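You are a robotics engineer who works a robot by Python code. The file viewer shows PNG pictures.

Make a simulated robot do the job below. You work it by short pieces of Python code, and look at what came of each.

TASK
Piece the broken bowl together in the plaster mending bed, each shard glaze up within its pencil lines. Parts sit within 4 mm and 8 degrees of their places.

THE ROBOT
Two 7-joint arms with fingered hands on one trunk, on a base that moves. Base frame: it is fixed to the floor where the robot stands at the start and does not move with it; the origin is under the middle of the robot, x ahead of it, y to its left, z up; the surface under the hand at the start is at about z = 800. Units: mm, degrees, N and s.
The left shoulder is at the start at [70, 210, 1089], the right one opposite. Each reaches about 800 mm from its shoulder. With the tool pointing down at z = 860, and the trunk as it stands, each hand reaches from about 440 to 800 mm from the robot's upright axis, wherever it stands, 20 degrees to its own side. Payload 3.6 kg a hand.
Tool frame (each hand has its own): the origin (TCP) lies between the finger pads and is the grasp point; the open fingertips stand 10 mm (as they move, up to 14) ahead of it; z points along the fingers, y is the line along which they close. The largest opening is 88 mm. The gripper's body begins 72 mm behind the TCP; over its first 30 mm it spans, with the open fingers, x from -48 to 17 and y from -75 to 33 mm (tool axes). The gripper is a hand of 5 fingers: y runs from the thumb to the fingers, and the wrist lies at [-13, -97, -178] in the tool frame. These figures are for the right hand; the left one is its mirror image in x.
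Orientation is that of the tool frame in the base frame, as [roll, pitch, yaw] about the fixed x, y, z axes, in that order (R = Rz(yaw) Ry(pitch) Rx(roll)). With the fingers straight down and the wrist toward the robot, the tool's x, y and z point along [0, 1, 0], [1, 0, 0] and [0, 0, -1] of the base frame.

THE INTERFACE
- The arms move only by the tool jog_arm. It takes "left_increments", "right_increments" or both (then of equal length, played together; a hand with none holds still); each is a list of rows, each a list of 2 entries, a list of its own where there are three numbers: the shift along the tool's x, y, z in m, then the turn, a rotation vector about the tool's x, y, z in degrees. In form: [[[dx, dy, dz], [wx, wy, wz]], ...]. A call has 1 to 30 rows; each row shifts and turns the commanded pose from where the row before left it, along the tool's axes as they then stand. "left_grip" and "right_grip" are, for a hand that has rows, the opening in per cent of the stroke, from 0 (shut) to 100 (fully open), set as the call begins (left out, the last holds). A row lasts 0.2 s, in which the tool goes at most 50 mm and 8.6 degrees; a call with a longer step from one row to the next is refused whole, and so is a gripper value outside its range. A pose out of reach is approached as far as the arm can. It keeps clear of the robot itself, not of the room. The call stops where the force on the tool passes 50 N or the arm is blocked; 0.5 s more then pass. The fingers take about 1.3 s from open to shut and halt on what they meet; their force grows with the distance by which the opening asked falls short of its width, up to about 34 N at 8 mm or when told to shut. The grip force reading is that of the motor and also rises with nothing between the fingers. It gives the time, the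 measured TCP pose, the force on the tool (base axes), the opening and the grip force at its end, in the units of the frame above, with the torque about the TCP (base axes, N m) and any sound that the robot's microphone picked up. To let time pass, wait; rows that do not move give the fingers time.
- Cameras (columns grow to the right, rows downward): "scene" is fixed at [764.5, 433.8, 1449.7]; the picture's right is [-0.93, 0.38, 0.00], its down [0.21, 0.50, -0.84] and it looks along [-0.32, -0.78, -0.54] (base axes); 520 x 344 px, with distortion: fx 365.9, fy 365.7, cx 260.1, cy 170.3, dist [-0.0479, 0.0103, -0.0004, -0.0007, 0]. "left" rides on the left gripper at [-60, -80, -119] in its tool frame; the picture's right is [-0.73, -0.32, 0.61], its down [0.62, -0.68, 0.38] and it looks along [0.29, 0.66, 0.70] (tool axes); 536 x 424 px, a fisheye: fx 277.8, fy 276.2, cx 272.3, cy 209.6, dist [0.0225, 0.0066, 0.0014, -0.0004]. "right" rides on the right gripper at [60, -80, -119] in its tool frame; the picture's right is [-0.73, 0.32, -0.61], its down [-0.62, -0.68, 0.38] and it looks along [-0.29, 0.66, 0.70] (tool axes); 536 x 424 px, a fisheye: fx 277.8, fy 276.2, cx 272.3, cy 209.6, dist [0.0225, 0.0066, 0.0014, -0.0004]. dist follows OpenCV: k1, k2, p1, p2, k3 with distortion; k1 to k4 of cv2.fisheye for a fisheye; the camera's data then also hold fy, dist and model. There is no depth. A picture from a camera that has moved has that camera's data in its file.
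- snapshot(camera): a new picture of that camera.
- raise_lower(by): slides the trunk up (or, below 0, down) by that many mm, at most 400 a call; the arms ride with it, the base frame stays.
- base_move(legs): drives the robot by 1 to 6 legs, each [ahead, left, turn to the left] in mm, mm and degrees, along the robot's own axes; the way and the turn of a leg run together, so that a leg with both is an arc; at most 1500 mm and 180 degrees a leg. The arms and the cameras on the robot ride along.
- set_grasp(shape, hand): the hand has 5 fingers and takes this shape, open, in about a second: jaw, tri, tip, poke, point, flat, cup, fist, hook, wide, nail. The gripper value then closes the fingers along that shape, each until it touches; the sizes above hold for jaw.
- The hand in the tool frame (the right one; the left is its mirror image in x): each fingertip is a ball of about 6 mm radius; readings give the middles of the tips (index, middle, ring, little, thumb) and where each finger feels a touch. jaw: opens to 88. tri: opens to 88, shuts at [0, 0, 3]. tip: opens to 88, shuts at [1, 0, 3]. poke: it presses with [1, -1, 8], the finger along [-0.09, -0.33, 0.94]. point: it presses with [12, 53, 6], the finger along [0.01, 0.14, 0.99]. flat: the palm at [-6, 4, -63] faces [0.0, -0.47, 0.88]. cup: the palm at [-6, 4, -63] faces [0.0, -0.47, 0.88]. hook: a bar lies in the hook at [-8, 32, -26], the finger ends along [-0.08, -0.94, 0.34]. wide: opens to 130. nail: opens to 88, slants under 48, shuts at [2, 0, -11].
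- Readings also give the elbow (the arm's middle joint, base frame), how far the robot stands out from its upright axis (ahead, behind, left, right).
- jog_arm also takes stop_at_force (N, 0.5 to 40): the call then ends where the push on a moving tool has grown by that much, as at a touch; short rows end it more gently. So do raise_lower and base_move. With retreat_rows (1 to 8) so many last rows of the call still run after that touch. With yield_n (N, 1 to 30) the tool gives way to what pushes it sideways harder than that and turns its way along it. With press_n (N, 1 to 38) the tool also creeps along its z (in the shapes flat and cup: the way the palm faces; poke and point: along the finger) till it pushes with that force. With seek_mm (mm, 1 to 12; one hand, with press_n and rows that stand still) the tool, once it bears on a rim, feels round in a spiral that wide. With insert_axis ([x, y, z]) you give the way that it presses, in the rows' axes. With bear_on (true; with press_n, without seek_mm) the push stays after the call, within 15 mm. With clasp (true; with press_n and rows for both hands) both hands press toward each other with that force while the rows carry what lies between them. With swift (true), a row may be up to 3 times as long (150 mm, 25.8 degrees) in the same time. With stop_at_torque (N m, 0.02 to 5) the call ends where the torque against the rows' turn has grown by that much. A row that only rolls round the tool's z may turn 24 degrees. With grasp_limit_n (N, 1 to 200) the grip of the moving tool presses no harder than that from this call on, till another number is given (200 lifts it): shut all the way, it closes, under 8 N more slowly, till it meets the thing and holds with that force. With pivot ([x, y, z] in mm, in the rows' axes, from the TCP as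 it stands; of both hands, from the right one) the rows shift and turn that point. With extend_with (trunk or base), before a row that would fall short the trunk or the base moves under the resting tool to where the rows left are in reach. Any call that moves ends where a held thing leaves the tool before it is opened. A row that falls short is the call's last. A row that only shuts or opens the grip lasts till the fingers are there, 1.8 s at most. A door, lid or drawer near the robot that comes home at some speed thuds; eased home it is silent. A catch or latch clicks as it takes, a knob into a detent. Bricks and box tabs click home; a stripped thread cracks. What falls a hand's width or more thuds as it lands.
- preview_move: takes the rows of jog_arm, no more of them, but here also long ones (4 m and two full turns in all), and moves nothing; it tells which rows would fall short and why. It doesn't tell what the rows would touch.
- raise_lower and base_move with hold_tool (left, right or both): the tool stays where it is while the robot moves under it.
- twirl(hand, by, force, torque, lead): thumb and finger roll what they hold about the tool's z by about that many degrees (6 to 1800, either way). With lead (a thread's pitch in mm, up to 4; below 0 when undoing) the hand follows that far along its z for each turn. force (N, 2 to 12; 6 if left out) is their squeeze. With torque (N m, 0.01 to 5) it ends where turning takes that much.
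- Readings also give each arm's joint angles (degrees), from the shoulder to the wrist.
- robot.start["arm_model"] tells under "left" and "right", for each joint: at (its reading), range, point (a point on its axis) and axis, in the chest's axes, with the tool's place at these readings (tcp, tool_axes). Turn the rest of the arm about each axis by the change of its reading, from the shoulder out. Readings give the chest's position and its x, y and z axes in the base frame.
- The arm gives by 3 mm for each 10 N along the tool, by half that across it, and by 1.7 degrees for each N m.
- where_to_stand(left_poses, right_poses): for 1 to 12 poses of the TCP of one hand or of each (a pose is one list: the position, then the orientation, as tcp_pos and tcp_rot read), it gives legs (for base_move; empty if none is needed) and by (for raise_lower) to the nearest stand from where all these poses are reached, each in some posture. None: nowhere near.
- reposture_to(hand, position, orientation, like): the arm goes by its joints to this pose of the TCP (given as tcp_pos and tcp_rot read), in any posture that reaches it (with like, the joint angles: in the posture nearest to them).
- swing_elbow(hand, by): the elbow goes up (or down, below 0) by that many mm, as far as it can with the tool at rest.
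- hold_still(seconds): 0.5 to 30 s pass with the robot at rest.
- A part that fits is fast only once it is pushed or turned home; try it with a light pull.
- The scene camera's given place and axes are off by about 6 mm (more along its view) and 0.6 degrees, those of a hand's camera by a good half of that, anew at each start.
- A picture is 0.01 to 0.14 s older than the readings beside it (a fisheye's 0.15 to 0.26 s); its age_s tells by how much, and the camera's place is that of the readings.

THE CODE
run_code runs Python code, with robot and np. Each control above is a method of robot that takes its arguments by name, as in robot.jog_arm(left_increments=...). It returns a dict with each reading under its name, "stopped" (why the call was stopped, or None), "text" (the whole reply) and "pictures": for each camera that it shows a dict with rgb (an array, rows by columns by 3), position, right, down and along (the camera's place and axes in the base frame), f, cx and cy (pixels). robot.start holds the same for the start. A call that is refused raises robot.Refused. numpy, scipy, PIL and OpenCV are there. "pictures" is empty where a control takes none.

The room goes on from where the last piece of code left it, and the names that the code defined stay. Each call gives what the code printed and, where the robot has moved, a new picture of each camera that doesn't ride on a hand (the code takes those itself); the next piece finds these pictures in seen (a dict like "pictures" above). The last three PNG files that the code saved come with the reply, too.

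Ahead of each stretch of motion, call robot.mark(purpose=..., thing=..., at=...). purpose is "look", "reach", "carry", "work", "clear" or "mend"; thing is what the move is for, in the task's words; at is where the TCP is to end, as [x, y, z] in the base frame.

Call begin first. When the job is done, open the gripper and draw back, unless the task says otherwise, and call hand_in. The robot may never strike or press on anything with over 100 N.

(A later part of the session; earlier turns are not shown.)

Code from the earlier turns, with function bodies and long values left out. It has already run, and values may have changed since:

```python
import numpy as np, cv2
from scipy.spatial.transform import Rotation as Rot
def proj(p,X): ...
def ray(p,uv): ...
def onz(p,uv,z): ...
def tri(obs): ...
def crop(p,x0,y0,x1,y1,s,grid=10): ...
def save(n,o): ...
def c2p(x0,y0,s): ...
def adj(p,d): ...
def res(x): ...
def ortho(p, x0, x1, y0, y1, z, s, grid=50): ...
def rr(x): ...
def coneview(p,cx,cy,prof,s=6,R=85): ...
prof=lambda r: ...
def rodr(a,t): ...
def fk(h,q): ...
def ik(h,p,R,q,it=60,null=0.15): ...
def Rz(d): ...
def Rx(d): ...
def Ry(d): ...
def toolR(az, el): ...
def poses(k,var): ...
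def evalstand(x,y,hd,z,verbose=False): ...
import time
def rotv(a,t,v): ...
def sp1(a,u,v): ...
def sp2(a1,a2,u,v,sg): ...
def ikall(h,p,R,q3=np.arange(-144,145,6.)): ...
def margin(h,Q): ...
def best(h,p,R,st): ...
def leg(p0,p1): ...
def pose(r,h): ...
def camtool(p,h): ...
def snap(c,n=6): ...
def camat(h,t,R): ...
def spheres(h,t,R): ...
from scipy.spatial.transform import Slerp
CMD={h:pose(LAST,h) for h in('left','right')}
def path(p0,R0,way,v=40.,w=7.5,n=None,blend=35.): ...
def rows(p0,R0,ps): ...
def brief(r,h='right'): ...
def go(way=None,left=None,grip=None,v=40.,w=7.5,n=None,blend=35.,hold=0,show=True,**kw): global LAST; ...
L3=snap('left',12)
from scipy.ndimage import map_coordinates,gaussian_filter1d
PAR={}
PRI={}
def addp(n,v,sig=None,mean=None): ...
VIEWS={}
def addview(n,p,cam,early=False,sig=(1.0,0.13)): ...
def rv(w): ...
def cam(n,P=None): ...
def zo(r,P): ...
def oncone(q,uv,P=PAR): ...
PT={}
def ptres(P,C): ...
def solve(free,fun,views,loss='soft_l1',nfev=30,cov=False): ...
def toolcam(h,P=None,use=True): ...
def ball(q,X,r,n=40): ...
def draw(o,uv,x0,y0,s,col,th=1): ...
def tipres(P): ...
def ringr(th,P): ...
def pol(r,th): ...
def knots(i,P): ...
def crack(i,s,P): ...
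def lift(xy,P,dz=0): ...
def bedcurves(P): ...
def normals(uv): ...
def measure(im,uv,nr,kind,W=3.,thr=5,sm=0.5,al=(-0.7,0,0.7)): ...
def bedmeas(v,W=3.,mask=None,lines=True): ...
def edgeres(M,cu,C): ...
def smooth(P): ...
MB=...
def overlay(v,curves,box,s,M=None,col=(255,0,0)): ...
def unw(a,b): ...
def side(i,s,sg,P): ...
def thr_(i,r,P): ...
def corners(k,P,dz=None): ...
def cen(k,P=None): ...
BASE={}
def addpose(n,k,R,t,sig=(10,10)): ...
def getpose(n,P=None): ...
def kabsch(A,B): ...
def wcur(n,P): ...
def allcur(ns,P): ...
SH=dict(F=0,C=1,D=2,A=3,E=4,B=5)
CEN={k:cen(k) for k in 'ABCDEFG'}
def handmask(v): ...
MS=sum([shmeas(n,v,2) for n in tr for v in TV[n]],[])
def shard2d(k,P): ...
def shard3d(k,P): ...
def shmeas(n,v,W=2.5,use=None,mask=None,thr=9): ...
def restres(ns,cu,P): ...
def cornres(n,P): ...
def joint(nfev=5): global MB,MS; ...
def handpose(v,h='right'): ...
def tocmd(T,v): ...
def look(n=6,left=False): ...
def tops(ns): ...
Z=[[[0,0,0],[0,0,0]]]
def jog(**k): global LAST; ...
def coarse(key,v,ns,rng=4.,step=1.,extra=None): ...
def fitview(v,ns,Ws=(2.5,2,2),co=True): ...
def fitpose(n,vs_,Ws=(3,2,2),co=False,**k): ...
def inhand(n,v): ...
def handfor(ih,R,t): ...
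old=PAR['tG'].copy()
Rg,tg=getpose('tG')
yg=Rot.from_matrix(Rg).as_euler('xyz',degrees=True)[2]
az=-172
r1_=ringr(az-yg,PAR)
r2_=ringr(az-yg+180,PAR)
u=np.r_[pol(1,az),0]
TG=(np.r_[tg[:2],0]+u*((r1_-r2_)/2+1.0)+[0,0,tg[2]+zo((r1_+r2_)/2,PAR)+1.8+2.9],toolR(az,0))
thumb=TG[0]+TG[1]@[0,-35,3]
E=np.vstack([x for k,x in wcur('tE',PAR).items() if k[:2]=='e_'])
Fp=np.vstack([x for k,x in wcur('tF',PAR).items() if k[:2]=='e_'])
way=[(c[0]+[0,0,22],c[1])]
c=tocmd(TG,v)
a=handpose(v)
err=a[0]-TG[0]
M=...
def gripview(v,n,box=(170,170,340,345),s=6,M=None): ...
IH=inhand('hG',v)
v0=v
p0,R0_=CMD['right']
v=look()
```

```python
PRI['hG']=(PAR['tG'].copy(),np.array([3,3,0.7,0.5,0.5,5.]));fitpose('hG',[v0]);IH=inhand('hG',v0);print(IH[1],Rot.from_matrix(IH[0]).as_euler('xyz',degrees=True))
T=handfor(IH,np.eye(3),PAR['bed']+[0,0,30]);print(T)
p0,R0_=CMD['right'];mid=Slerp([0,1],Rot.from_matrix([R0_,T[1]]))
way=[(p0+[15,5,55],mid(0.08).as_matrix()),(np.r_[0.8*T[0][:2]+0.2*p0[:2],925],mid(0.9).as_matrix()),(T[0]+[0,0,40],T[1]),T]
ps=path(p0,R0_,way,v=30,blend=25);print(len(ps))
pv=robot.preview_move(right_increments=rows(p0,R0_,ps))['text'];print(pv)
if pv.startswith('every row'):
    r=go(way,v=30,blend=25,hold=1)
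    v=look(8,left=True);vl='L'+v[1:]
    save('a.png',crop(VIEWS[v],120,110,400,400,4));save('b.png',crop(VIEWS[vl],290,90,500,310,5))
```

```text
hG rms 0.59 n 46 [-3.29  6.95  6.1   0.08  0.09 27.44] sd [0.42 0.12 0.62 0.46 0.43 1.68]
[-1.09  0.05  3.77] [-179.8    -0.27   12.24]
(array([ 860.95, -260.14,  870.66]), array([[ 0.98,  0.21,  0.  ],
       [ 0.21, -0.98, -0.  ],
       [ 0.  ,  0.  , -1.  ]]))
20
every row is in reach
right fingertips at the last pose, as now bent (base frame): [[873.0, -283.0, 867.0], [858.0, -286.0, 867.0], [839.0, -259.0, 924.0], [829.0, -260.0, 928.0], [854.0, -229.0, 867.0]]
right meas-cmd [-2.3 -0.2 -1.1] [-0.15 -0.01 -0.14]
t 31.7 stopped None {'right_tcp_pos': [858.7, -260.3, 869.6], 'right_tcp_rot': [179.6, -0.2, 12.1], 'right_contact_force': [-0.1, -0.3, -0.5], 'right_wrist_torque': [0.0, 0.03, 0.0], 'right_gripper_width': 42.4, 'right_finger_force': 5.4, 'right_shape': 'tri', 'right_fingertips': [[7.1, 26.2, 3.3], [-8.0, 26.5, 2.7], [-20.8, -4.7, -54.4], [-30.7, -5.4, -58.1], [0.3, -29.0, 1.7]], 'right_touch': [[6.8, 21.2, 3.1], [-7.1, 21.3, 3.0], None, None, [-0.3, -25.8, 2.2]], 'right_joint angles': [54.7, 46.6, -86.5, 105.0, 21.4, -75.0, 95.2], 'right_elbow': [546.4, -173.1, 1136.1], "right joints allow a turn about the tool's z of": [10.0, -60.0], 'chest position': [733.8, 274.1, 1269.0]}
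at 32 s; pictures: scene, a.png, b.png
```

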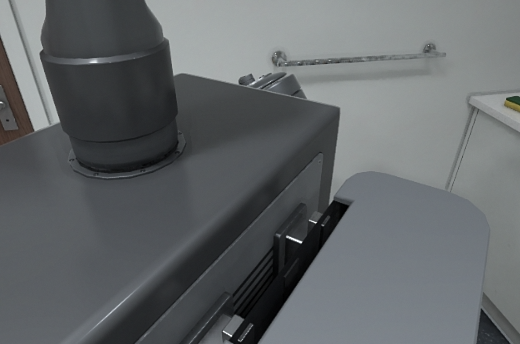

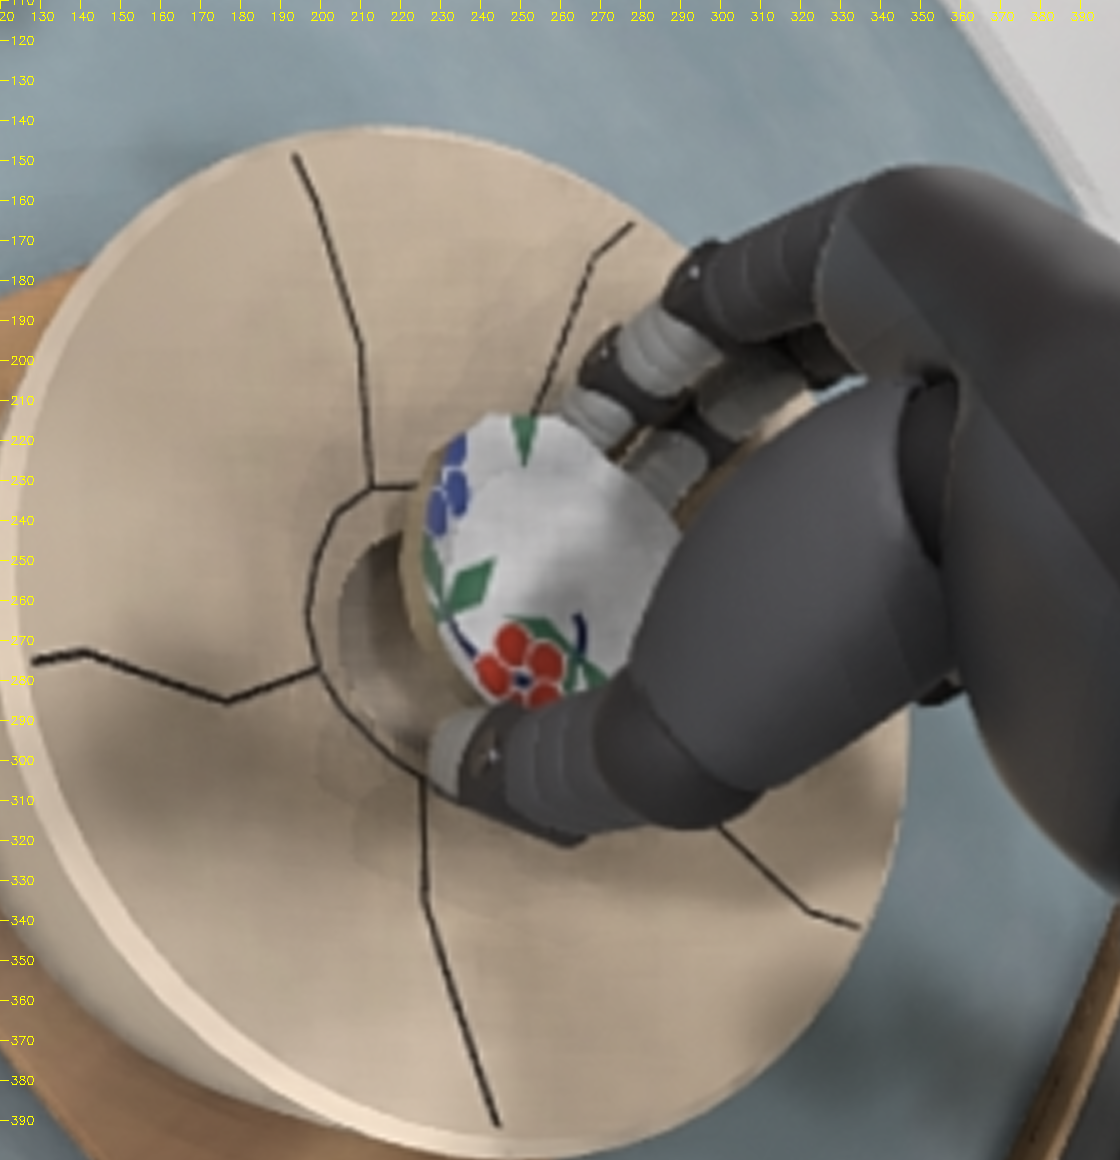

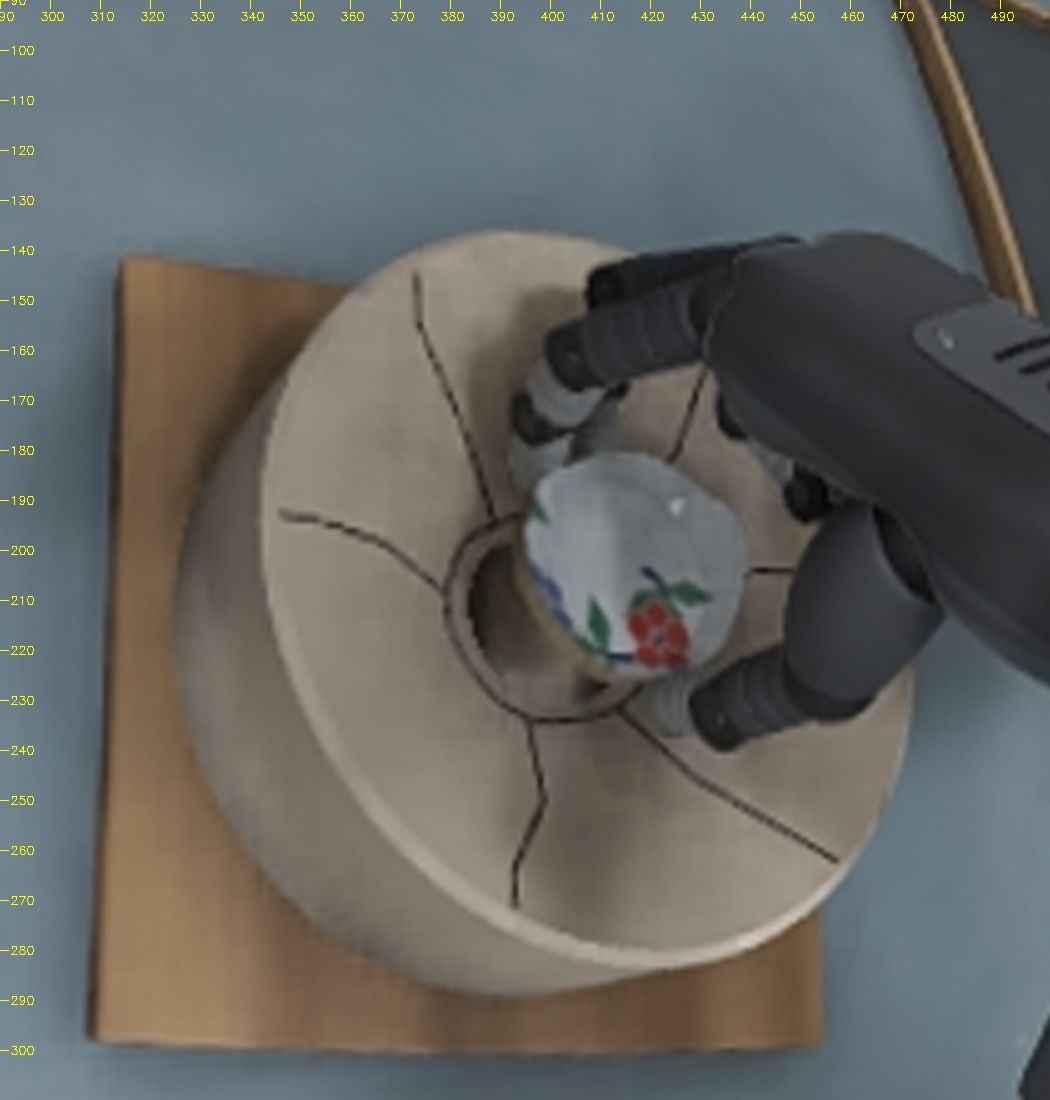

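```python
def chroma(v,sg):
    p=VIEWS[v];key=('ch',round(sg,1))
    if key not in p:
        im=cv2.GaussianBlur(p['img'],(0,0),max(sg,0.3));S=im.sum(2)+20;p[key]=np.stack([(im[...,0]-im[...,1])/S,(im[...,2]-im[...,1])/S],-1).astype(np.float32)
    return p[key]
def bil(im,uv): return np.stack([map_coordinates(im[...,c],[uv[:,1],uv[:,0]],order=1,mode='nearest') for c in range(im.shape[2])],-1)
def outline(k,P=PAR):
    s=shard2d(k,P)
    if k=='G':return s['e_ring'][0]
    i=SH[k];a=knots(i,P);b=knots(i+1,P)
    return np.vstack([a,s['e_rim'][0],b[::-1],s['e_in'][0][::-1]])
def topz(xy,P=PAR): return np.c_[xy,zo(np.maximum(np.hypot(*xy.T),RF),P)+P['bowl'][1]]
RF=18.5;TEX={}
def maketex(k,n,v,step=0.8):
    ol=outline(k).astype(np.float32);lo,hi=ol.min(0),ol.max(0);g=np.stack(np.meshgrid(np.arange(lo[0],hi[0],step),np.arange(lo[1],hi[1],step)),-1);sh=g.shape[:2];xy=g.reshape(-1,2)
    d=np.array([cv2.pointPolygonTest(ol,(float(a),float(b)),True) for a,b in xy]);R,t=getpose(n);q=cam(v);X=topz(xy);uv=proj(q,X@R.T+t)
    sc=q['f']/np.linalg.norm(R@CEN[k]+t-q['position']);val=bil(chroma(v,0.6*sc),uv);hm=VIEWS[v].get('hm');hm=handmask(v) if hm is None else hm
    i=np.clip(np.round(uv).astype(int),0,[535,423]);ok=(d>1.8)&~hm[i[:,1],i[:,0]]&(np.hypot(*xy.T)<76)&(np.abs(uv-[268,212])<[264,208]).all(1)
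    wb=np.median(val[ok],0);val=val-wb;ink=(np.linalg.norm(val,axis=1)>0.05).reshape(sh).astype(np.uint8);near=cv2.dilate(ink&ok.reshape(sh),np.ones((5,5),np.uint8)).ravel()>0
    TEX[k]=(X[ok&near],val[ok&near]);return len(TEX[k][0])
def texsel(n,v,vis=None,dark=45):
    k=BASE[n][0];R,t=getpose(n);q=cam(v);X,val=TEX[k];W=X@R.T+t;uv=proj(q,W);i=np.clip(np.round(uv).astype(int),0,[535,423]);p=VIEWS[v]
    hm=p.get('hm');hm=handmask(v) if hm is None else hm;ok=~hm[i[:,1],i[:,0]]&(np.abs(uv-[268,212])<[264,208]).all(1)
    if vis is not None:ok&=vis(W,uv)
    sc=q['f']/np.linalg.norm(R@CEN[k]+t-q['position']);return (n,v,np.where(ok)[0],sc)
def texres(T,P,C,blur=0.6,sg=0.09):
    r=[]
    for n,v,i,sc in T:
        if len(i)<20:continue
        R,t=getpose(n,P);X,val=TEX[BASE[n][0]];o=bil(chroma(v,blur*sc),proj(C[v],X[i]@R.T+t));val=val[i];o=o-o.mean(0);val=val-val.mean(0)
        g=np.sqrt((val**2).sum()/max((o**2).sum(),1e-9));r.append(((o*g-val)/sg).ravel())
    return np.concatenate(r) if r else np.zeros(0)
def fitbed(v,Ws=(5,3,2),mask=None):
    p=VIEWS[v];hm=p.get('hm');hm=handmask(v) if hm is None else hm;p['hm']=hm
    def mk(k,X,uv):
        i=np.clip(np.round(uv).astype(int),0,[535,423]);ok=~hm[i[:,1],i[:,0]]
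        return ok&mask(k,X,uv) if mask else ok
    for W in Ws:
        M=bedmeas(v,W,mk);e,sd=solve(['v_'+v],lambda P,C:edgeres(M,bedcurves(P),C),[v],nfev=6,cov=True)
    print(v,'bed rms',round(e,2),'n',sum(len(m[2]) for m in M),PAR['v_'+v]);return M
def hidden(v,ns,grow=3):
    q=cam(v);m=np.zeros((424,536),np.uint8)
    for n in ns:
        R,t=getpose(n);ol=outline(BASE[n][0])
        for dz in(0,PAR['bowl'][1]):cv2.fillPoly(m,[np.round(proj(q,lift(ol,PAR,dz)@R.T+t)).astype(np.int32)],1)
    return cv2.dilate(m,np.ones((2*grow+1,2*grow+1),np.uint8))>0
def maskof(m): return lambda k,X,uv:~m[np.clip(np.round(uv[:,1]).astype(int),0,423),np.clip(np.round(uv[:,0]).astype(int),0,535)]
def handmaskL(vl,vr):
    """the right hand as the left camera sees it"""
    q=cam(vl);p,R=handpose(vr);ft=np.array(VIEWS[vr]['read']['right_fingertips']);m=np.zeros((424,536),np.uint8)
    ch=[]
    for f in ft[:2]:ch.append([(f,7),(f+[0,7,-14],8.5),(np.array([f[0],f[1]*0.6+24,-32]),9.5),(np.array([f[0],30,-62]),13)])
    ch.append([(ft[4],8),(ft[4]*[1,0.8,0]+[0,-14,-14],10),(np.array([0,-40,-45]),14),(np.array([-3,-35,-75]),22)])
    for f in ft[2:4]:ch.append([(f,8),(np.array([f[0],20,-38]),10),(np.array([f[0],25,-65]),12)])
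    ch.append([(np.array([-12,12,-68]),27),(np.array([-12,-20,-92]),36),(np.array([-13,-60,-135]),45),(np.array([-13,-97,-178]),55)]);ch.append([(np.array([60,-82,-122]),24),(np.array([20,-90,-150]),20)])
    for c in ch:
        for (a,ra),(b,rb) in zip(c[:-1],c[1:]):
            pts_=np.vstack([ball(q,p+R@a,ra),ball(q,p+R@b,rb)]);cv2.fillConvexPoly(m,cv2.convexHull(np.round(pts_).astype(np.int32)),1)
    VIEWS[vl]['hm']=m>0;return m>0
# texture of the foot shard from the first close view, where it still lay at its first pose
BASE['tG0']=BASE['tG'];addp('tG0',old,np.array([2,2,1,0.5,0.5,3.]));fitpose('tG0',['R3','R4','R5','R0','R1']);print(maketex('G','tG0','R3'))
def held(n,k,IH,v,sig=(1.5,2.5)):
    p,Rh=handpose(v);addpose(n,k,Rh@IH[0],p+Rh@IH[1],sig)
PAR['v_'+vl][:]=PAR['v_L3']+np.r_[L3['position']-VIEWS[vl]['position'],0,0,0]
held('hG','G',IH,v);MBr=fitbed(v,mask=maskof(hidden(v,['hG'])));handmaskL(vl,v);held('hG','G',IH,v);MBl=fitbed(vl,(3,2),mask=maskof(hidden(vl,['hG'])))
def fitheld(n,vs_,edges=None,Ws=(2.5,2),masks=None):
    for W in Ws:
        T_=[texsel(n,x) for x in vs_];M=sum([shmeas(n,x,W,use=edges,mask=(masks or {}).get(x)) for x in vs_],[])
        e,sd=solve([n],lambda P,C:np.r_[edgeres(M,allcur([n],P),C) if M else [],texres(T_,P,C)],vs_,nfev=10,cov=True)
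    print(n,'rms',round(e,2),'edges',sum(len(m[2]) for m in M),'texels',[len(a[2]) for a in T_],PAR[n],'sd',sd[n]);return M
M=fitheld('hG',[v,vl])
R,t=getpose('hG');print('offset',t-PAR['bed'],Rot.from_matrix(R).as_euler('xyz',degrees=True),'hand-cmd',handpose(v)[0]-CMD['right'][0])
cu={**bedcurves(PAR),**tops(['hG'])}
save('a.png',overlay(v,cu,(120,130,360,400),4,M+MBr));o=overlay(vl,cu,(320,110,490,300),6,M+MBl);save('b.png',o)
save('c.png',(VIEWS[vl]['img']*(1-0.5*VIEWS[vl]['hm'][...,None]*np.array([0,1,1]))).astype(np.uint8)[80:330,280:].repeat(3,0).repeat(3,1))
```

```text
tG0 rms 0.63 n 420 [-1.81 -0.59  5.38 -0.08 -0.21 11.5 ] sd [0.06 0.06 0.1  0.2  0.17 0.41]
1011
R13 bed rms 0.67 n 176 [ 0.08  0.72 -1.74 -0.15 -0.28  0.07]
L13 bed rms 0.55 n 203 [ 0.31 -0.31  1.13 -0.1   0.02 -0.08]
hG rms 0.39 edges 98 texels [788, 998] [-0.   -0.05  0.02  0.22 -1.7  -0.09] sd [0.02 0.02 0.02 0.04 0.06 0.03]
offset [-1.16 -1.02 26.99] [-0.04 -1.98 -0.33] hand-cmd [-1.24 -0.96 -3.02]
at 32 s; pictures: a.png, b.png, c.png
```

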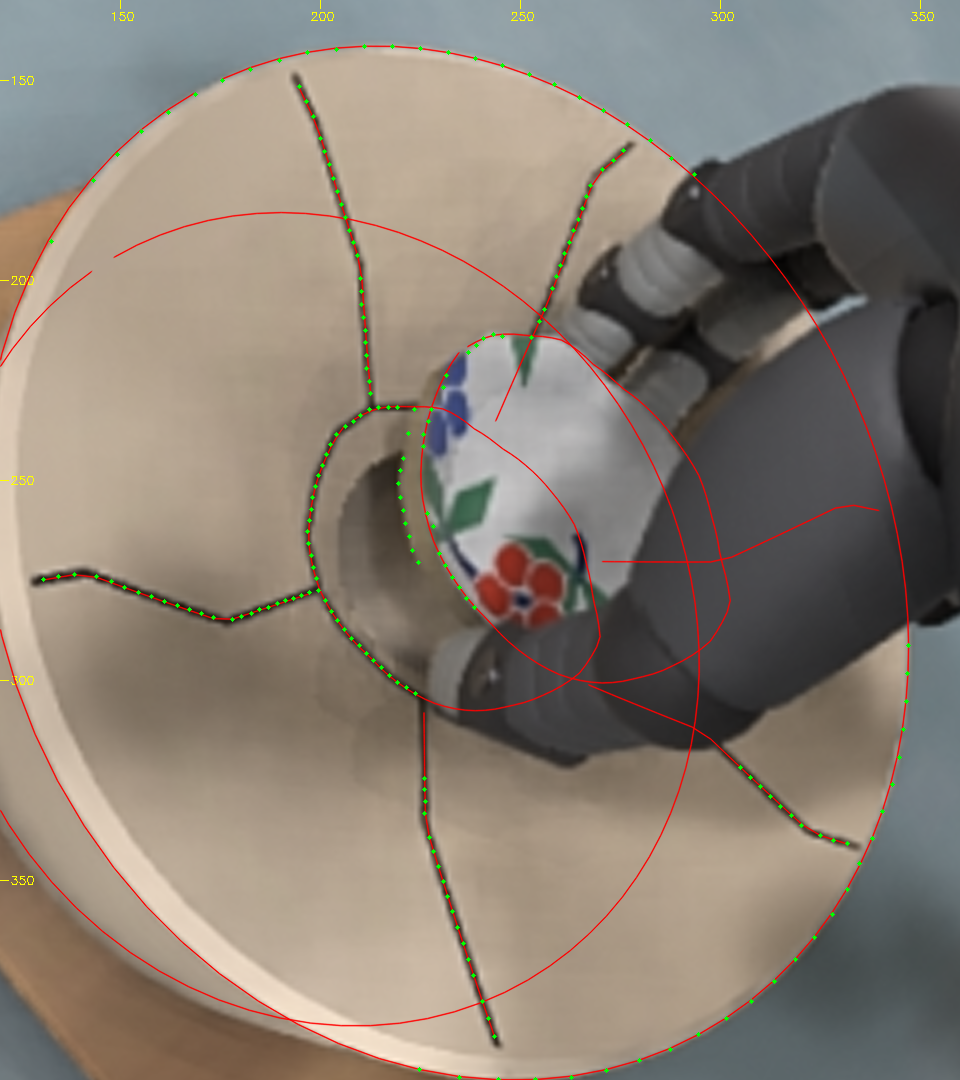

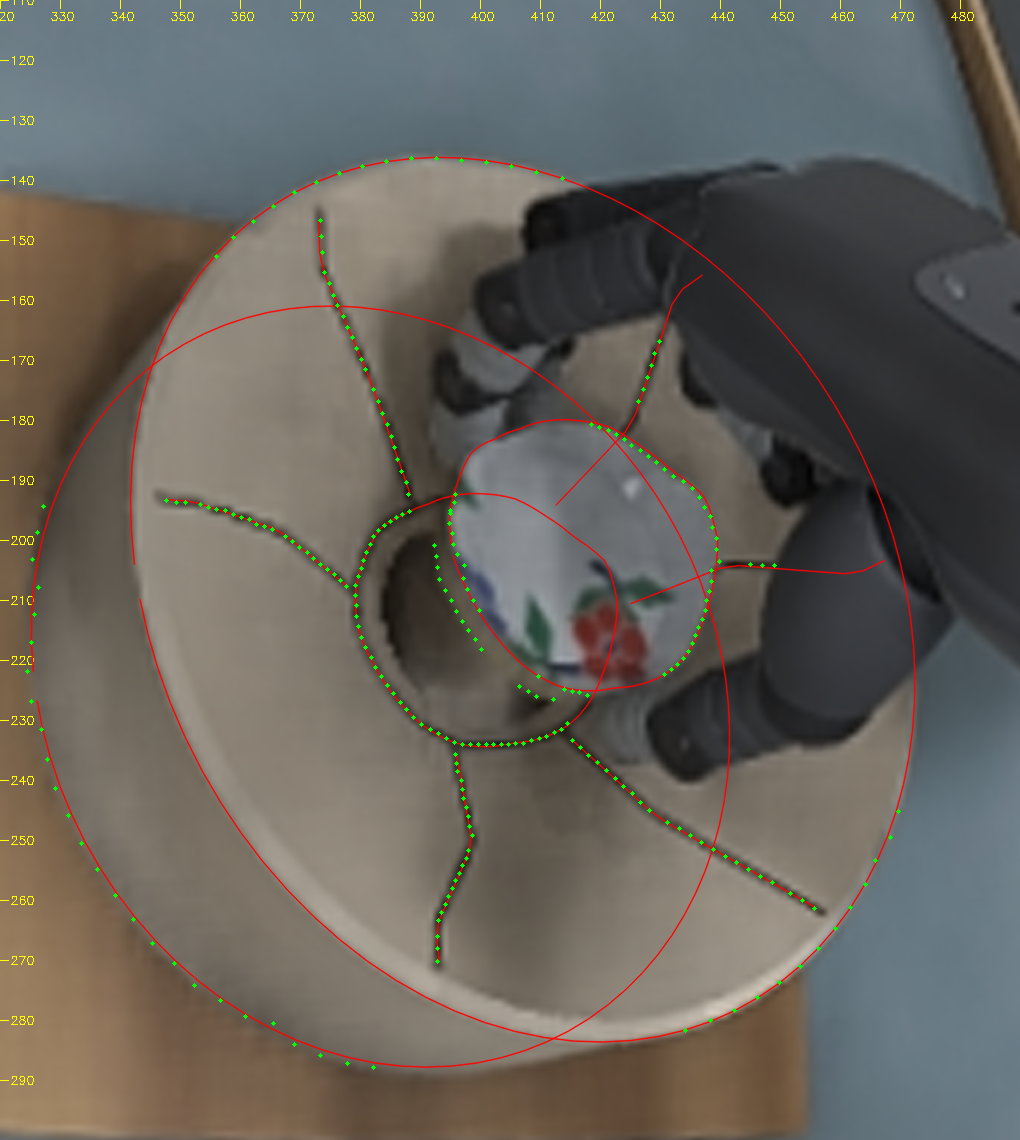

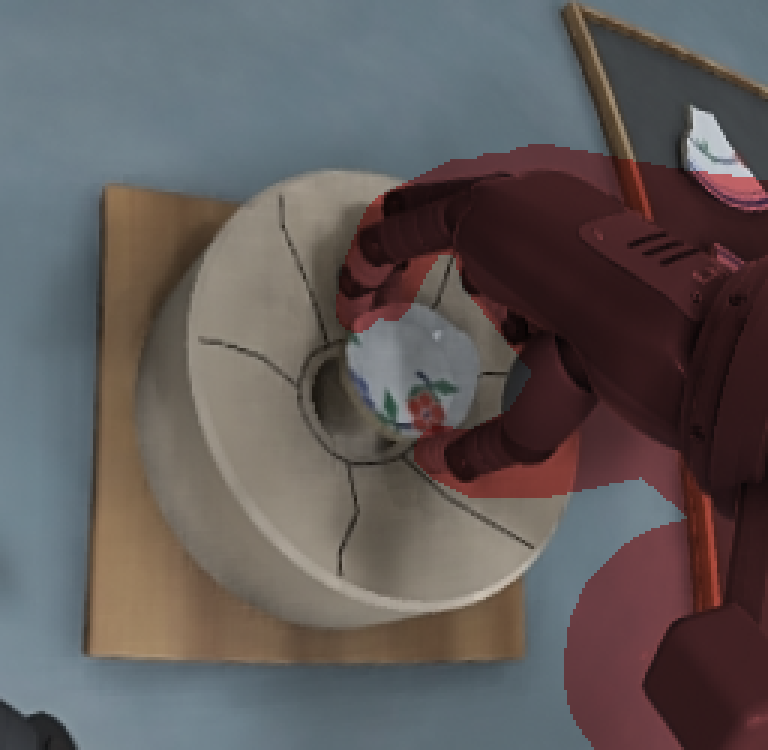

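```python
def place_cmd(n,v,Rt,tt,rot=True):
    IH=inhand(n,v);T=handfor(IH,Rt,tt);return tocmd(T,v)
R,t=getpose('hG');Rt=rv(np.array([0,-1.,0]))
c=place_cmd('hG',v,Rt,PAR['bed']+[0,0,10.0]);IH=inhand('hG',v)
r=go([c],v=6,hold=2)
def bedlook(n,k,IH,others=(),n_=8,edges=None,lmask=None):
    global v,vl
    pl=vl;v=look(n_,left=True);vl='L'+v[1:]
    PAR['v_'+vl][:3]=cam(pl)['position']-cam(vl)['position']
    a=cam(pl);b=cam(vl);Ma=np.stack([a['right'],a['down'],a['along']],1);Mb=np.stack([b['right'],b['down'],b['along']],1);PAR['v_'+vl][3:]=np.degrees(Rot.from_matrix(Ma@Mb.T).as_rotvec())
    ns=list(others)+([n] if n else [])
    if n and IH is not None:held(n,k,IH,v)
    Mr=fitbed(v,mask=maskof(hidden(v,ns)));handmaskL(vl,v)
    if n and IH is not None:held(n,k,IH,v)
    Ml=fitbed(vl,(2.5,2),mask=maskof(hidden(vl,ns)));return Mr+Ml
def report(n):
    k=BASE[n][0];R,t=getpose(n);d=R@CEN[k]+t-PAR['bed']-CEN[k];w=np.degrees(Rot.from_matrix(R).as_rotvec())
    if k=='G':print(n,'offset',d,'turn',w);return
    th=np.degrees(np.arctan2(CEN[k][1],CEN[k][0]));B=Rz(th)@Ry(-31.6)
    print(n,'|d|',round(float(np.linalg.norm(d)),1),'up-slope,ccw,normal',B.T@d,'roll,pitch,spin',B.T@w)
MB_=bedlook('hG','G',IH);M=fitheld('hG',[v,vl]);report('hG')
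cu={**bedcurves(PAR),**tops(['hG'])};cu.pop('bot')
save('a.png',overlay(v,cu,(150,160,330,350),5));save('b.png',crop(VIEWS[vl],360,160,460,260,10))
```

```text
right meas-cmd [-0.8 -0.3 -0.3] [ 0.18  0.11 -0.08]
t 33.2 stopped None {'right_tcp_pos': [861.4, -259.4, 853.4], 'right_tcp_rot': [-179.8, 0.8, 12.5], 'right_contact_force': [0.3, -0.9, 3.5], 'right_mean force': [0.33, -0.74, 2.14], 'right_wrist_torque': [0.09, 0.04, 0.02], 'right_gripper_width': 42.3, 'right_finger_force': 4.4, 'right_shape': 'tri', 'right_fingertips': [[7.1, 26.2, 3.3], [-8.0, 26.5, 2.7], [-20.8, -4.7, -54.4], [-30.7, -5.4, -58.1], [0.4, -28.8, 2.1]], 'right_touch': [[7.3, 21.9, 3.8], [-6.9, 23.3, 3.3], None, None, [0.7, -27.6, 5.2]], 'right_joint angles': [53.7, 44.7, -87.0, 102.1, 20.8, -74.3, 94.6], 'right_elbow': [553.3, -170.6, 1126.8], "right joints allow a turn about the tool's z of": [10.0, -60.0], 'chest position': [733.8, 274.4, 1269.0]}
R14 bed rms 0.81 n 158 [-0.77  1.62 -1.77 -0.32 -0.39  0.04]
L14 bed rms 0.59 n 150 [ 0.22 -0.28 -0.47 -0.12 -0.05 -0.02]
hG rms 0.37 edges 110 texels [787, 993] [ 0.09  0.    0.01  0.07 -0.81 -0.25] sd [0.01 0.01 0.02 0.04 0.04 0.03]
hG offset [ 0.78  0.66 11.32] turn [ 0.17 -1.65 -0.17]
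at 33 s; pictures: scene, a.png, b.png
```

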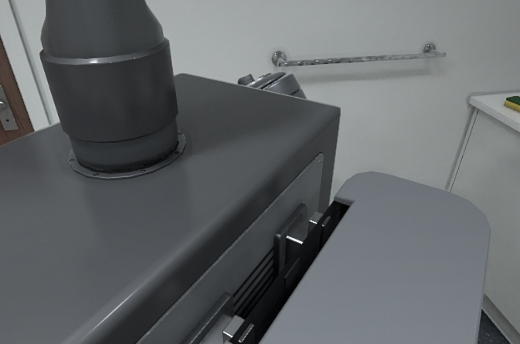

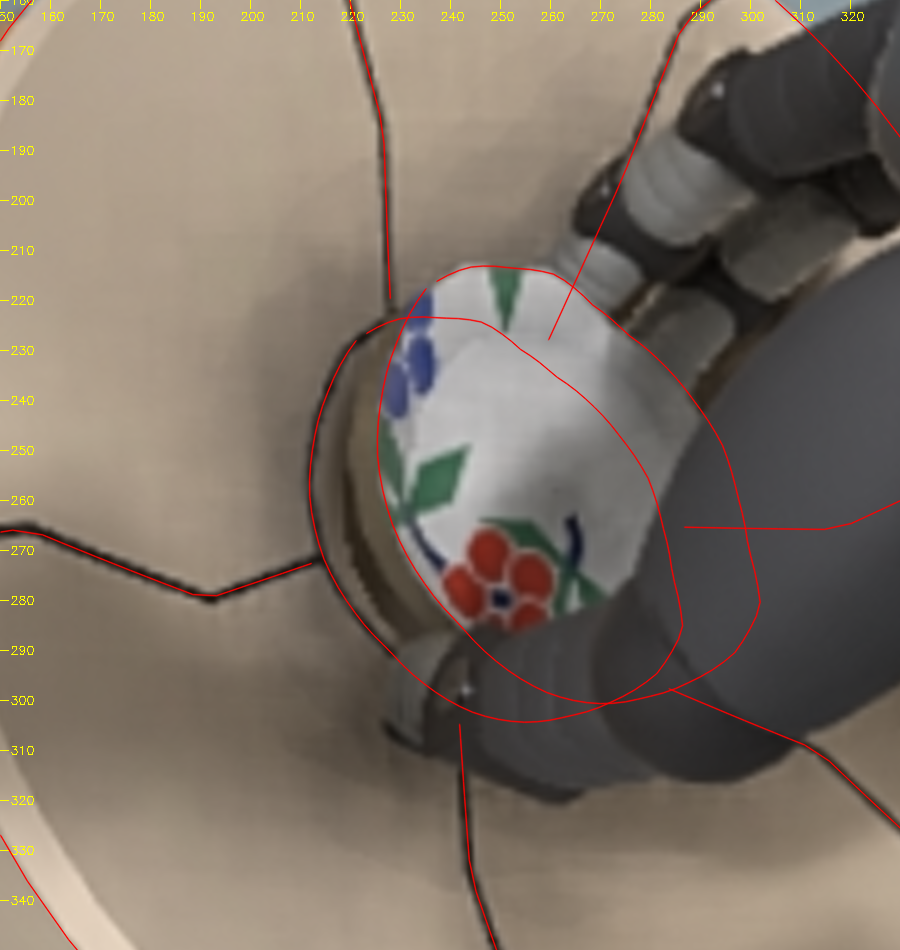

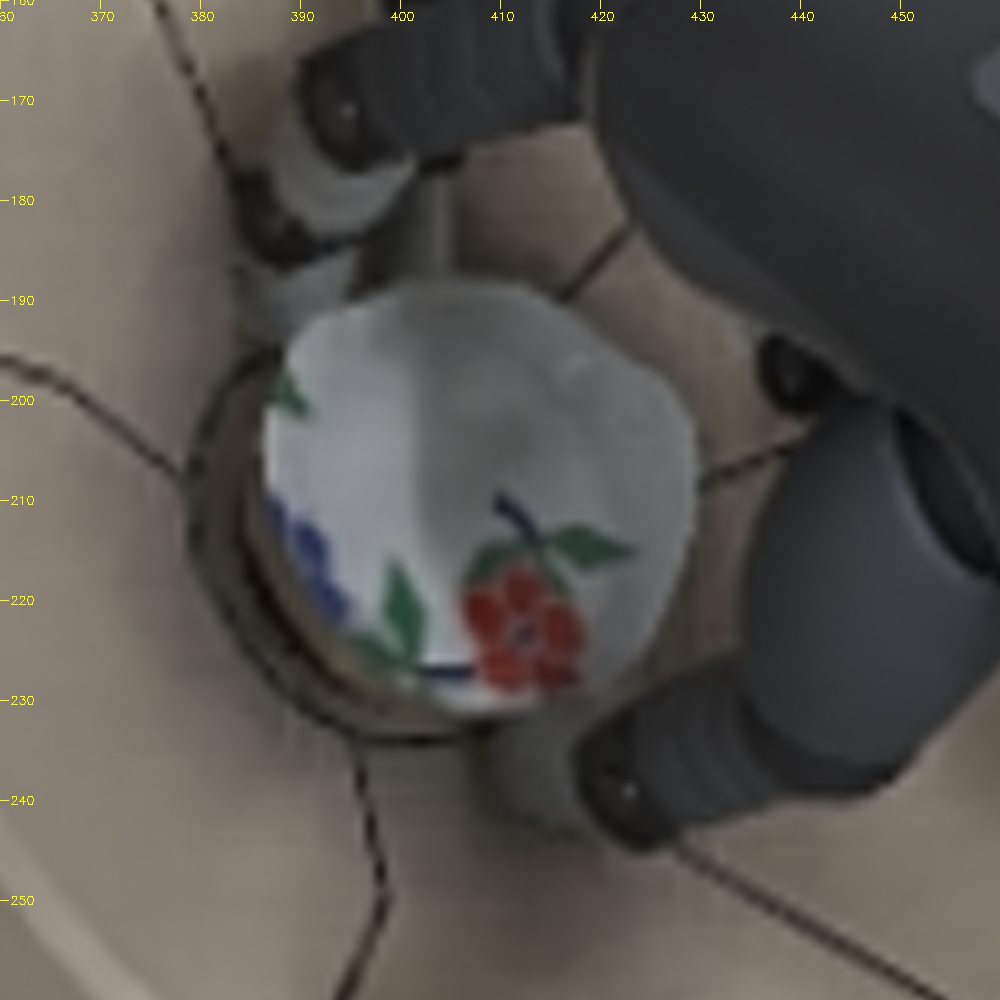

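```python
p0,R0_=CMD['right']
r=go([(p0+[-0.7,-0.8,0.6],R0_)],n=1,hold=2)
p0,R0_=CMD['right']
r=go([(p0+[0,0,1.5],R0_)],n=2,hold=1,grip=56)
addpose('bG','G',np.eye(3),PAR['bed'].copy(),(3,6))
MB_=bedlook('bG','G',None);M=fitheld('bG',[v,vl],Ws=(3,2.5,2));report('bG')
cu={**bedcurves(PAR),**tops(['bG'])};cu.pop('bot')
save('a.png',overlay(v,cu,(150,160,330,350),5));save('b.png',crop(VIEWS[vl],360,160,460,260,10))
```

```text
right meas-cmd [-0.2  0.5 -0.9] [ 0.18  0.11 -0.08]
t 33.9 stopped None {'right_tcp_pos': [861.3, -259.4, 853.4], 'right_tcp_rot': [-179.8, 0.8, 12.5], 'right_contact_force': [0.1, -1.5, 2.0], 'right_mean force': [0.79, -1.14, 1.85], 'right_wrist_torque': [0.09, 0.04, -0.02], 'right_gripper_width': 42.3, 'right_finger_force': 4.8, 'right_shape': 'tri', 'right_fingertips': [[7.1, 26.2, 3.3], [-8.0, 26.5, 2.7], [-20.8, -4.7, -54.4], [-30.7, -5.4, -58.1], [0.4, -28.8, 2.1]], 'right_touch': [[7.5, 21.2, 3.1], [-7.1, 23.0, 3.3], None, None, [1.0, -27.9, 4.2]], 'right_joint angles': [53.7, 44.7, -87.0, 102.2, 20.8, -74.3, 94.6], 'right_elbow': [553.3, -170.6, 1126.8], "right joints allow a turn about the tool's z of": [10.0, -60.0], 'chest position': [733.9, 274.3, 1269.0]}
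right meas-cmd [-0.8  0.7 -0.3] [ 0.06  0.19 -0.08]
t 35.8 stopped None {'right_tcp_pos': [860.7, -259.2, 855.5], 'right_tcp_rot': [-179.9, 0.9, 12.5], 'right_contact_force': [0.4, -2.6, 1.7], 'right_wrist_torque': [0.01, -0.03, 0.01], 'right_gripper_width': 50.3, 'right_finger_force': 0.2, 'right_shape': 'tri', 'right_fingertips': [[8.7, 29.5, 4.4], [-8.2, 30.1, 3.6], [-20.8, -4.7, -54.4], [-30.7, -5.4, -58.1], [-0.3, -32.0, 2.6]], 'right_touch': [None, None, None, None, [3.4, -36.1, 9.5]], 'right_joint angles': [53.8, 44.9, -86.9, 102.7, 20.8, -74.7, 94.7], 'right_elbow': [551.2, -171.8, 1130.9], "right joints allow a turn about the tool's z of": [10.0, -60.0], 'chest position': [733.9, 273.7, 1269.0]}
R15 bed rms 0.7 n 129 [-0.12  1.93 -0.97 -0.21 -0.24 -0.02]
L15 bed rms 0.58 n 132 [ 0.56 -0.48 -0.63 -0.09  0.01 -0.04]
bG rms 0.34 edges 132 texels [868, 1011] [ 0.   -0.15 -0.03  0.26 -0.06  0.35] sd [0.02 0.02 0.02 0.09 0.09 0.05]
bG offset [ 0.   -0.15 -0.03] turn [ 0.26 -0.06  0.35]
at 36 s; pictures: scene, a.png, b.png
```

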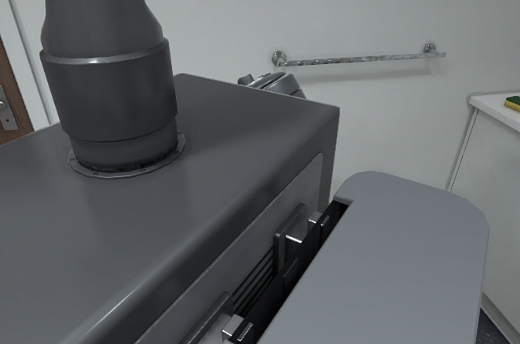

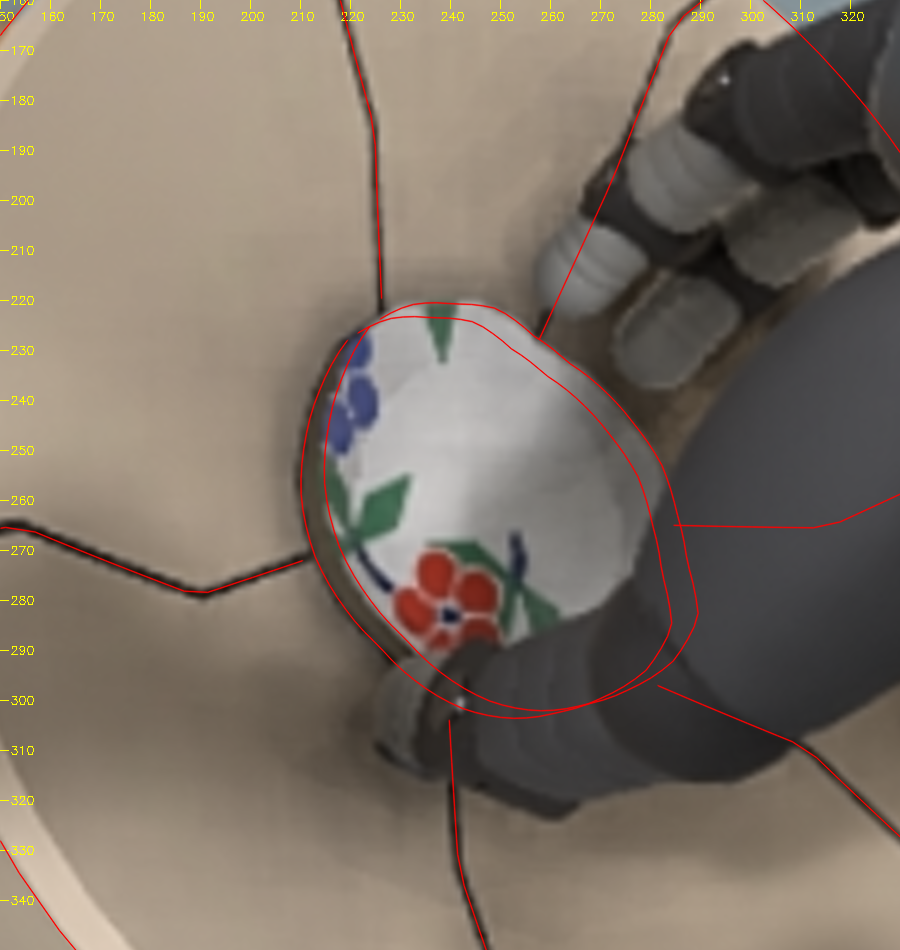

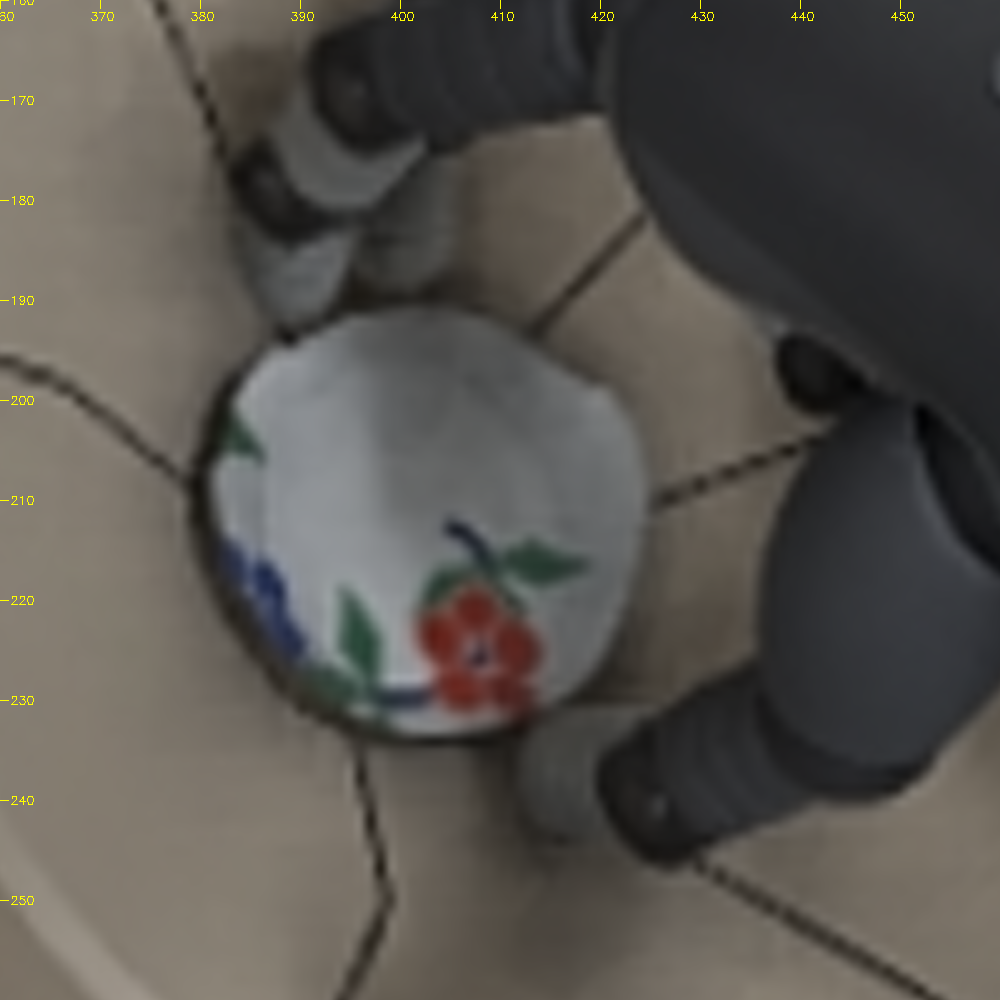

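```python
held('hG13','G',inhand('hG','R14'),'R13');held('hG14','G',inhand('hG','R14'),'R14')
for x in('L13','L14','L15'):VIEWS[x]['hm']=VIEWS[x]['hm']|False
BM={'R13':['hG13'],'L13':['hG13'],'R14':['hG14'],'L14':['hG14'],'R15':['bG'],'L15':['bG']}
def bm(x):
    if x not in BM:return bedmeas(x,2)
    return bedmeas(x,2,maskof(hidden(x,BM[x])|VIEWS[x]['hm']))
TV={'tA':['S0','L0','R0','R1'],'tB':['S0','L0'],'tC':['S0','R0','R1','R3'],'tD':['S0','R0','R9'],'tE':['S0','R0','R3','R4','R5','R8','R9','R10'],'tF':['S0','R0','R3','R4','R5','R8'],'tG0':['S0','R0','R1','R3','R4','R5'],'tG':['R8','R9','R10']}
tr=list(TV);bv=['S0','L0','L1','L2','L3','R1','R2']+list(BM);vs=sorted(set(bv+sum(TV.values(),[])))
for n in('tG0','tG'):PRI[n]=(PAR[n].copy(),np.ones(6)*5)
def joint(nfev=3):
    global MB,MS
    MB=sum([bm(x) for x in bv],[]);MS=sum([shmeas(n,x,2) for n in tr for x in TV[n]],[])
    cache={}
    def cached(tag,keys,P,fn):
        key=(tag,)+tuple(P[k].tobytes() for k in keys)
        if key not in cache:
            if len(cache)>300:cache.clear()
            cache[key]=fn()
        return cache[key]
    shp=['prof','ring','bowl','rimb']+[f'c{i}' for i in range(6)]
    def f(P,C):
        cu={}
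        for n in tr:cu.update(cached(n,shp+[n],P,lambda:allcur([n],P)))
        bc=cached('bed',shp+['bed','bedR'],P,lambda:bedcurves(P))
        return np.r_[edgeres(MB,bc,C),smooth(P),edgeres(MS,cu,C),restres(tr,cu,P),ptres(P,C),tipres(P)]
    return solve(['m_scene','m_left','m_right','odo','bed','prof','bedR','ring','bowl','rimb','zt']+[f'c{i}' for i in range(6)]+['v_'+x for x in vs]+tr+['p_'+k for k in PT],f,vs,nfev=nfev,cov=True)
t=time.time();e,sd=joint(3);print(e,time.time()-t)
for k in sd:
    if k[0]!='p' or k=='prof':print(k,PAR[k].round(4).tolist() if k=='prof' else PAR[k],sd[k] if k[0] not in 'vt' and k!='ring' else '')
```

```text
0.5848767187402832 30.786473035812378
m_scene [ 3.38  2.69 -9.84 -0.04  0.57  0.29] [1.8  1.18 1.21 0.06 0.1  0.07]
m_left [ 3.03 -1.3   6.24  0.25  0.29  0.11] [0.38 0.4  0.65 0.07 0.08 0.07]
m_right [ 3.26  2.64 -7.76  0.35  0.14 -0.08] [0.32 0.33 0.55 0.07 0.06 0.06]
odo [-2.14  0.14 -0.03] [1.02 1.03 0.09]
bed [ 859.36 -260.57  837.84] [0.37 0.41 0.66]
prof [0.6178, -0.0] [0. 0.]
bedR [ 79.76 867.92 807.36  19.5 ] [0.1  0.64 0.7  2.  ]
ring [28.57 27.59 27.03 26.87 26.04 24.57 23.61 24.36 25.26 25.83 26.21 27.41 29.07 29.62 27.31 26.32 25.92 24.96 24.38 23.77 24.37 26.15 26.58 27.87] 
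bowl [89.71  5.58  0.12 79.4  83.87 87.64] [0.13 0.06 0.04 0.11 0.11 0.12]
rimb [-0.69] [0.35]
zt [806.52] [0.66]
c0 [-12.87 -17.57 -13.8   -9.03  48.77  68.33] [0.21 0.1  0.16 0.21 0.35 0.66]
c1 [-67.05 -64.11 -61.83 -69.36  47.14  67.36] [0.27 0.18 0.09 0.19 1.15 0.25]
c2 [-135.18 -138.53 -130.66 -136.84   47.4    69.07] [0.35 0.16 0.13 0.46 0.44 0.45]
c3 [177.13 181.92 174.75 178.76  48.84  69.  ] [0.32 0.14 0.1  0.35 0.34 0.38]
c4 [115.43 112.87 117.95 120.37  46.62  68.58] [0.18 0.1  0.24 0.11 0.27 1.46]
c5 [59.2  62.76 54.99 57.35 47.45 68.22] [0.15 0.09 0.08 0.12 0.18 0.22]
v_L0 [ 0.08  0.18  0.09 -0.02  0.02  0.01] 
v_L1 [ 0.5  -0.53  0.05 -0.03 -0.04  0.05] 
v_L13 [-0.08 -0.41  1.32 -0.06  0.03 -0.08] 
v_L14 [-0.05 -0.35 -0.29 -0.09 -0.02 -0.02] 
v_L15 [ 0.24 -0.49 -0.41 -0.07  0.02 -0.03] 
v_L2 [-0.51  0.54  0.21  0.04  0.06  0.14] 
v_L3 [-0.88 -0.51 -0.89 -0.07  0.02 -0.05] 
v_R0 [-0.23 -0.46  0.89 -0.07  0.08 -0.  ] 
v_R1 [ 0.47 -0.74 -0.17  0.17  0.01 -0.04] 
v_R10 [-0.48 -1.31  0.51  0.05  0.07  0.04] 
v_R13 [ 0.26 -0.41 -1.01  0.02 -0.04 -0.02] 
v_R14 [-0.61  0.5  -1.06 -0.17 -0.15 -0.06] 
v_R15 [ 0.03  0.82 -0.24 -0.06 -0.01 -0.12] 
v_R2 [-0.45  0.23 -0.44  0.03  0.17 -0.01] 
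v_R3 [-0.36  0.12  0.89  0.   -0.03 -0.09] 
v_R4 [ 0.67  0.   -0.84  0.02 -0.11 -0.06] 
v_R5 [ 1.1   1.8  -0.28 -0.   -0.04 -0.02] 
v_R8 [ 0.6   0.25  0.72 -0.08  0.02 -0.16] 
v_R9 [-0.19  0.42  0.9   0.11  0.05  0.59] 
v_S0 [ 0.  0.  0.  0.  0. -0.] 
tA [-1.21  0.77  0.49 -0.03  0.77 -0.35] 
tB [-0.87  0.83  0.76  0.86  1.88  0.02] 
tC [-0.88  0.42  0.79  0.6  -0.04 -0.08] 
tD [-1.8   1.47  0.54 -1.22 -1.81 -0.43] 
tE [-2.14 -0.69  1.15 -0.34 -0.08  0.18] 
tF [-2.03  0.75  0.5   1.29 -1.5   0.44] 
tG0 [-2.26 -0.41  5.74  0.14 -0.14 11.28] 
tG [-3.6   6.53  5.72 -0.2   0.14 25.48]
at 36 s; pictures: none, as the robot has not moved
```

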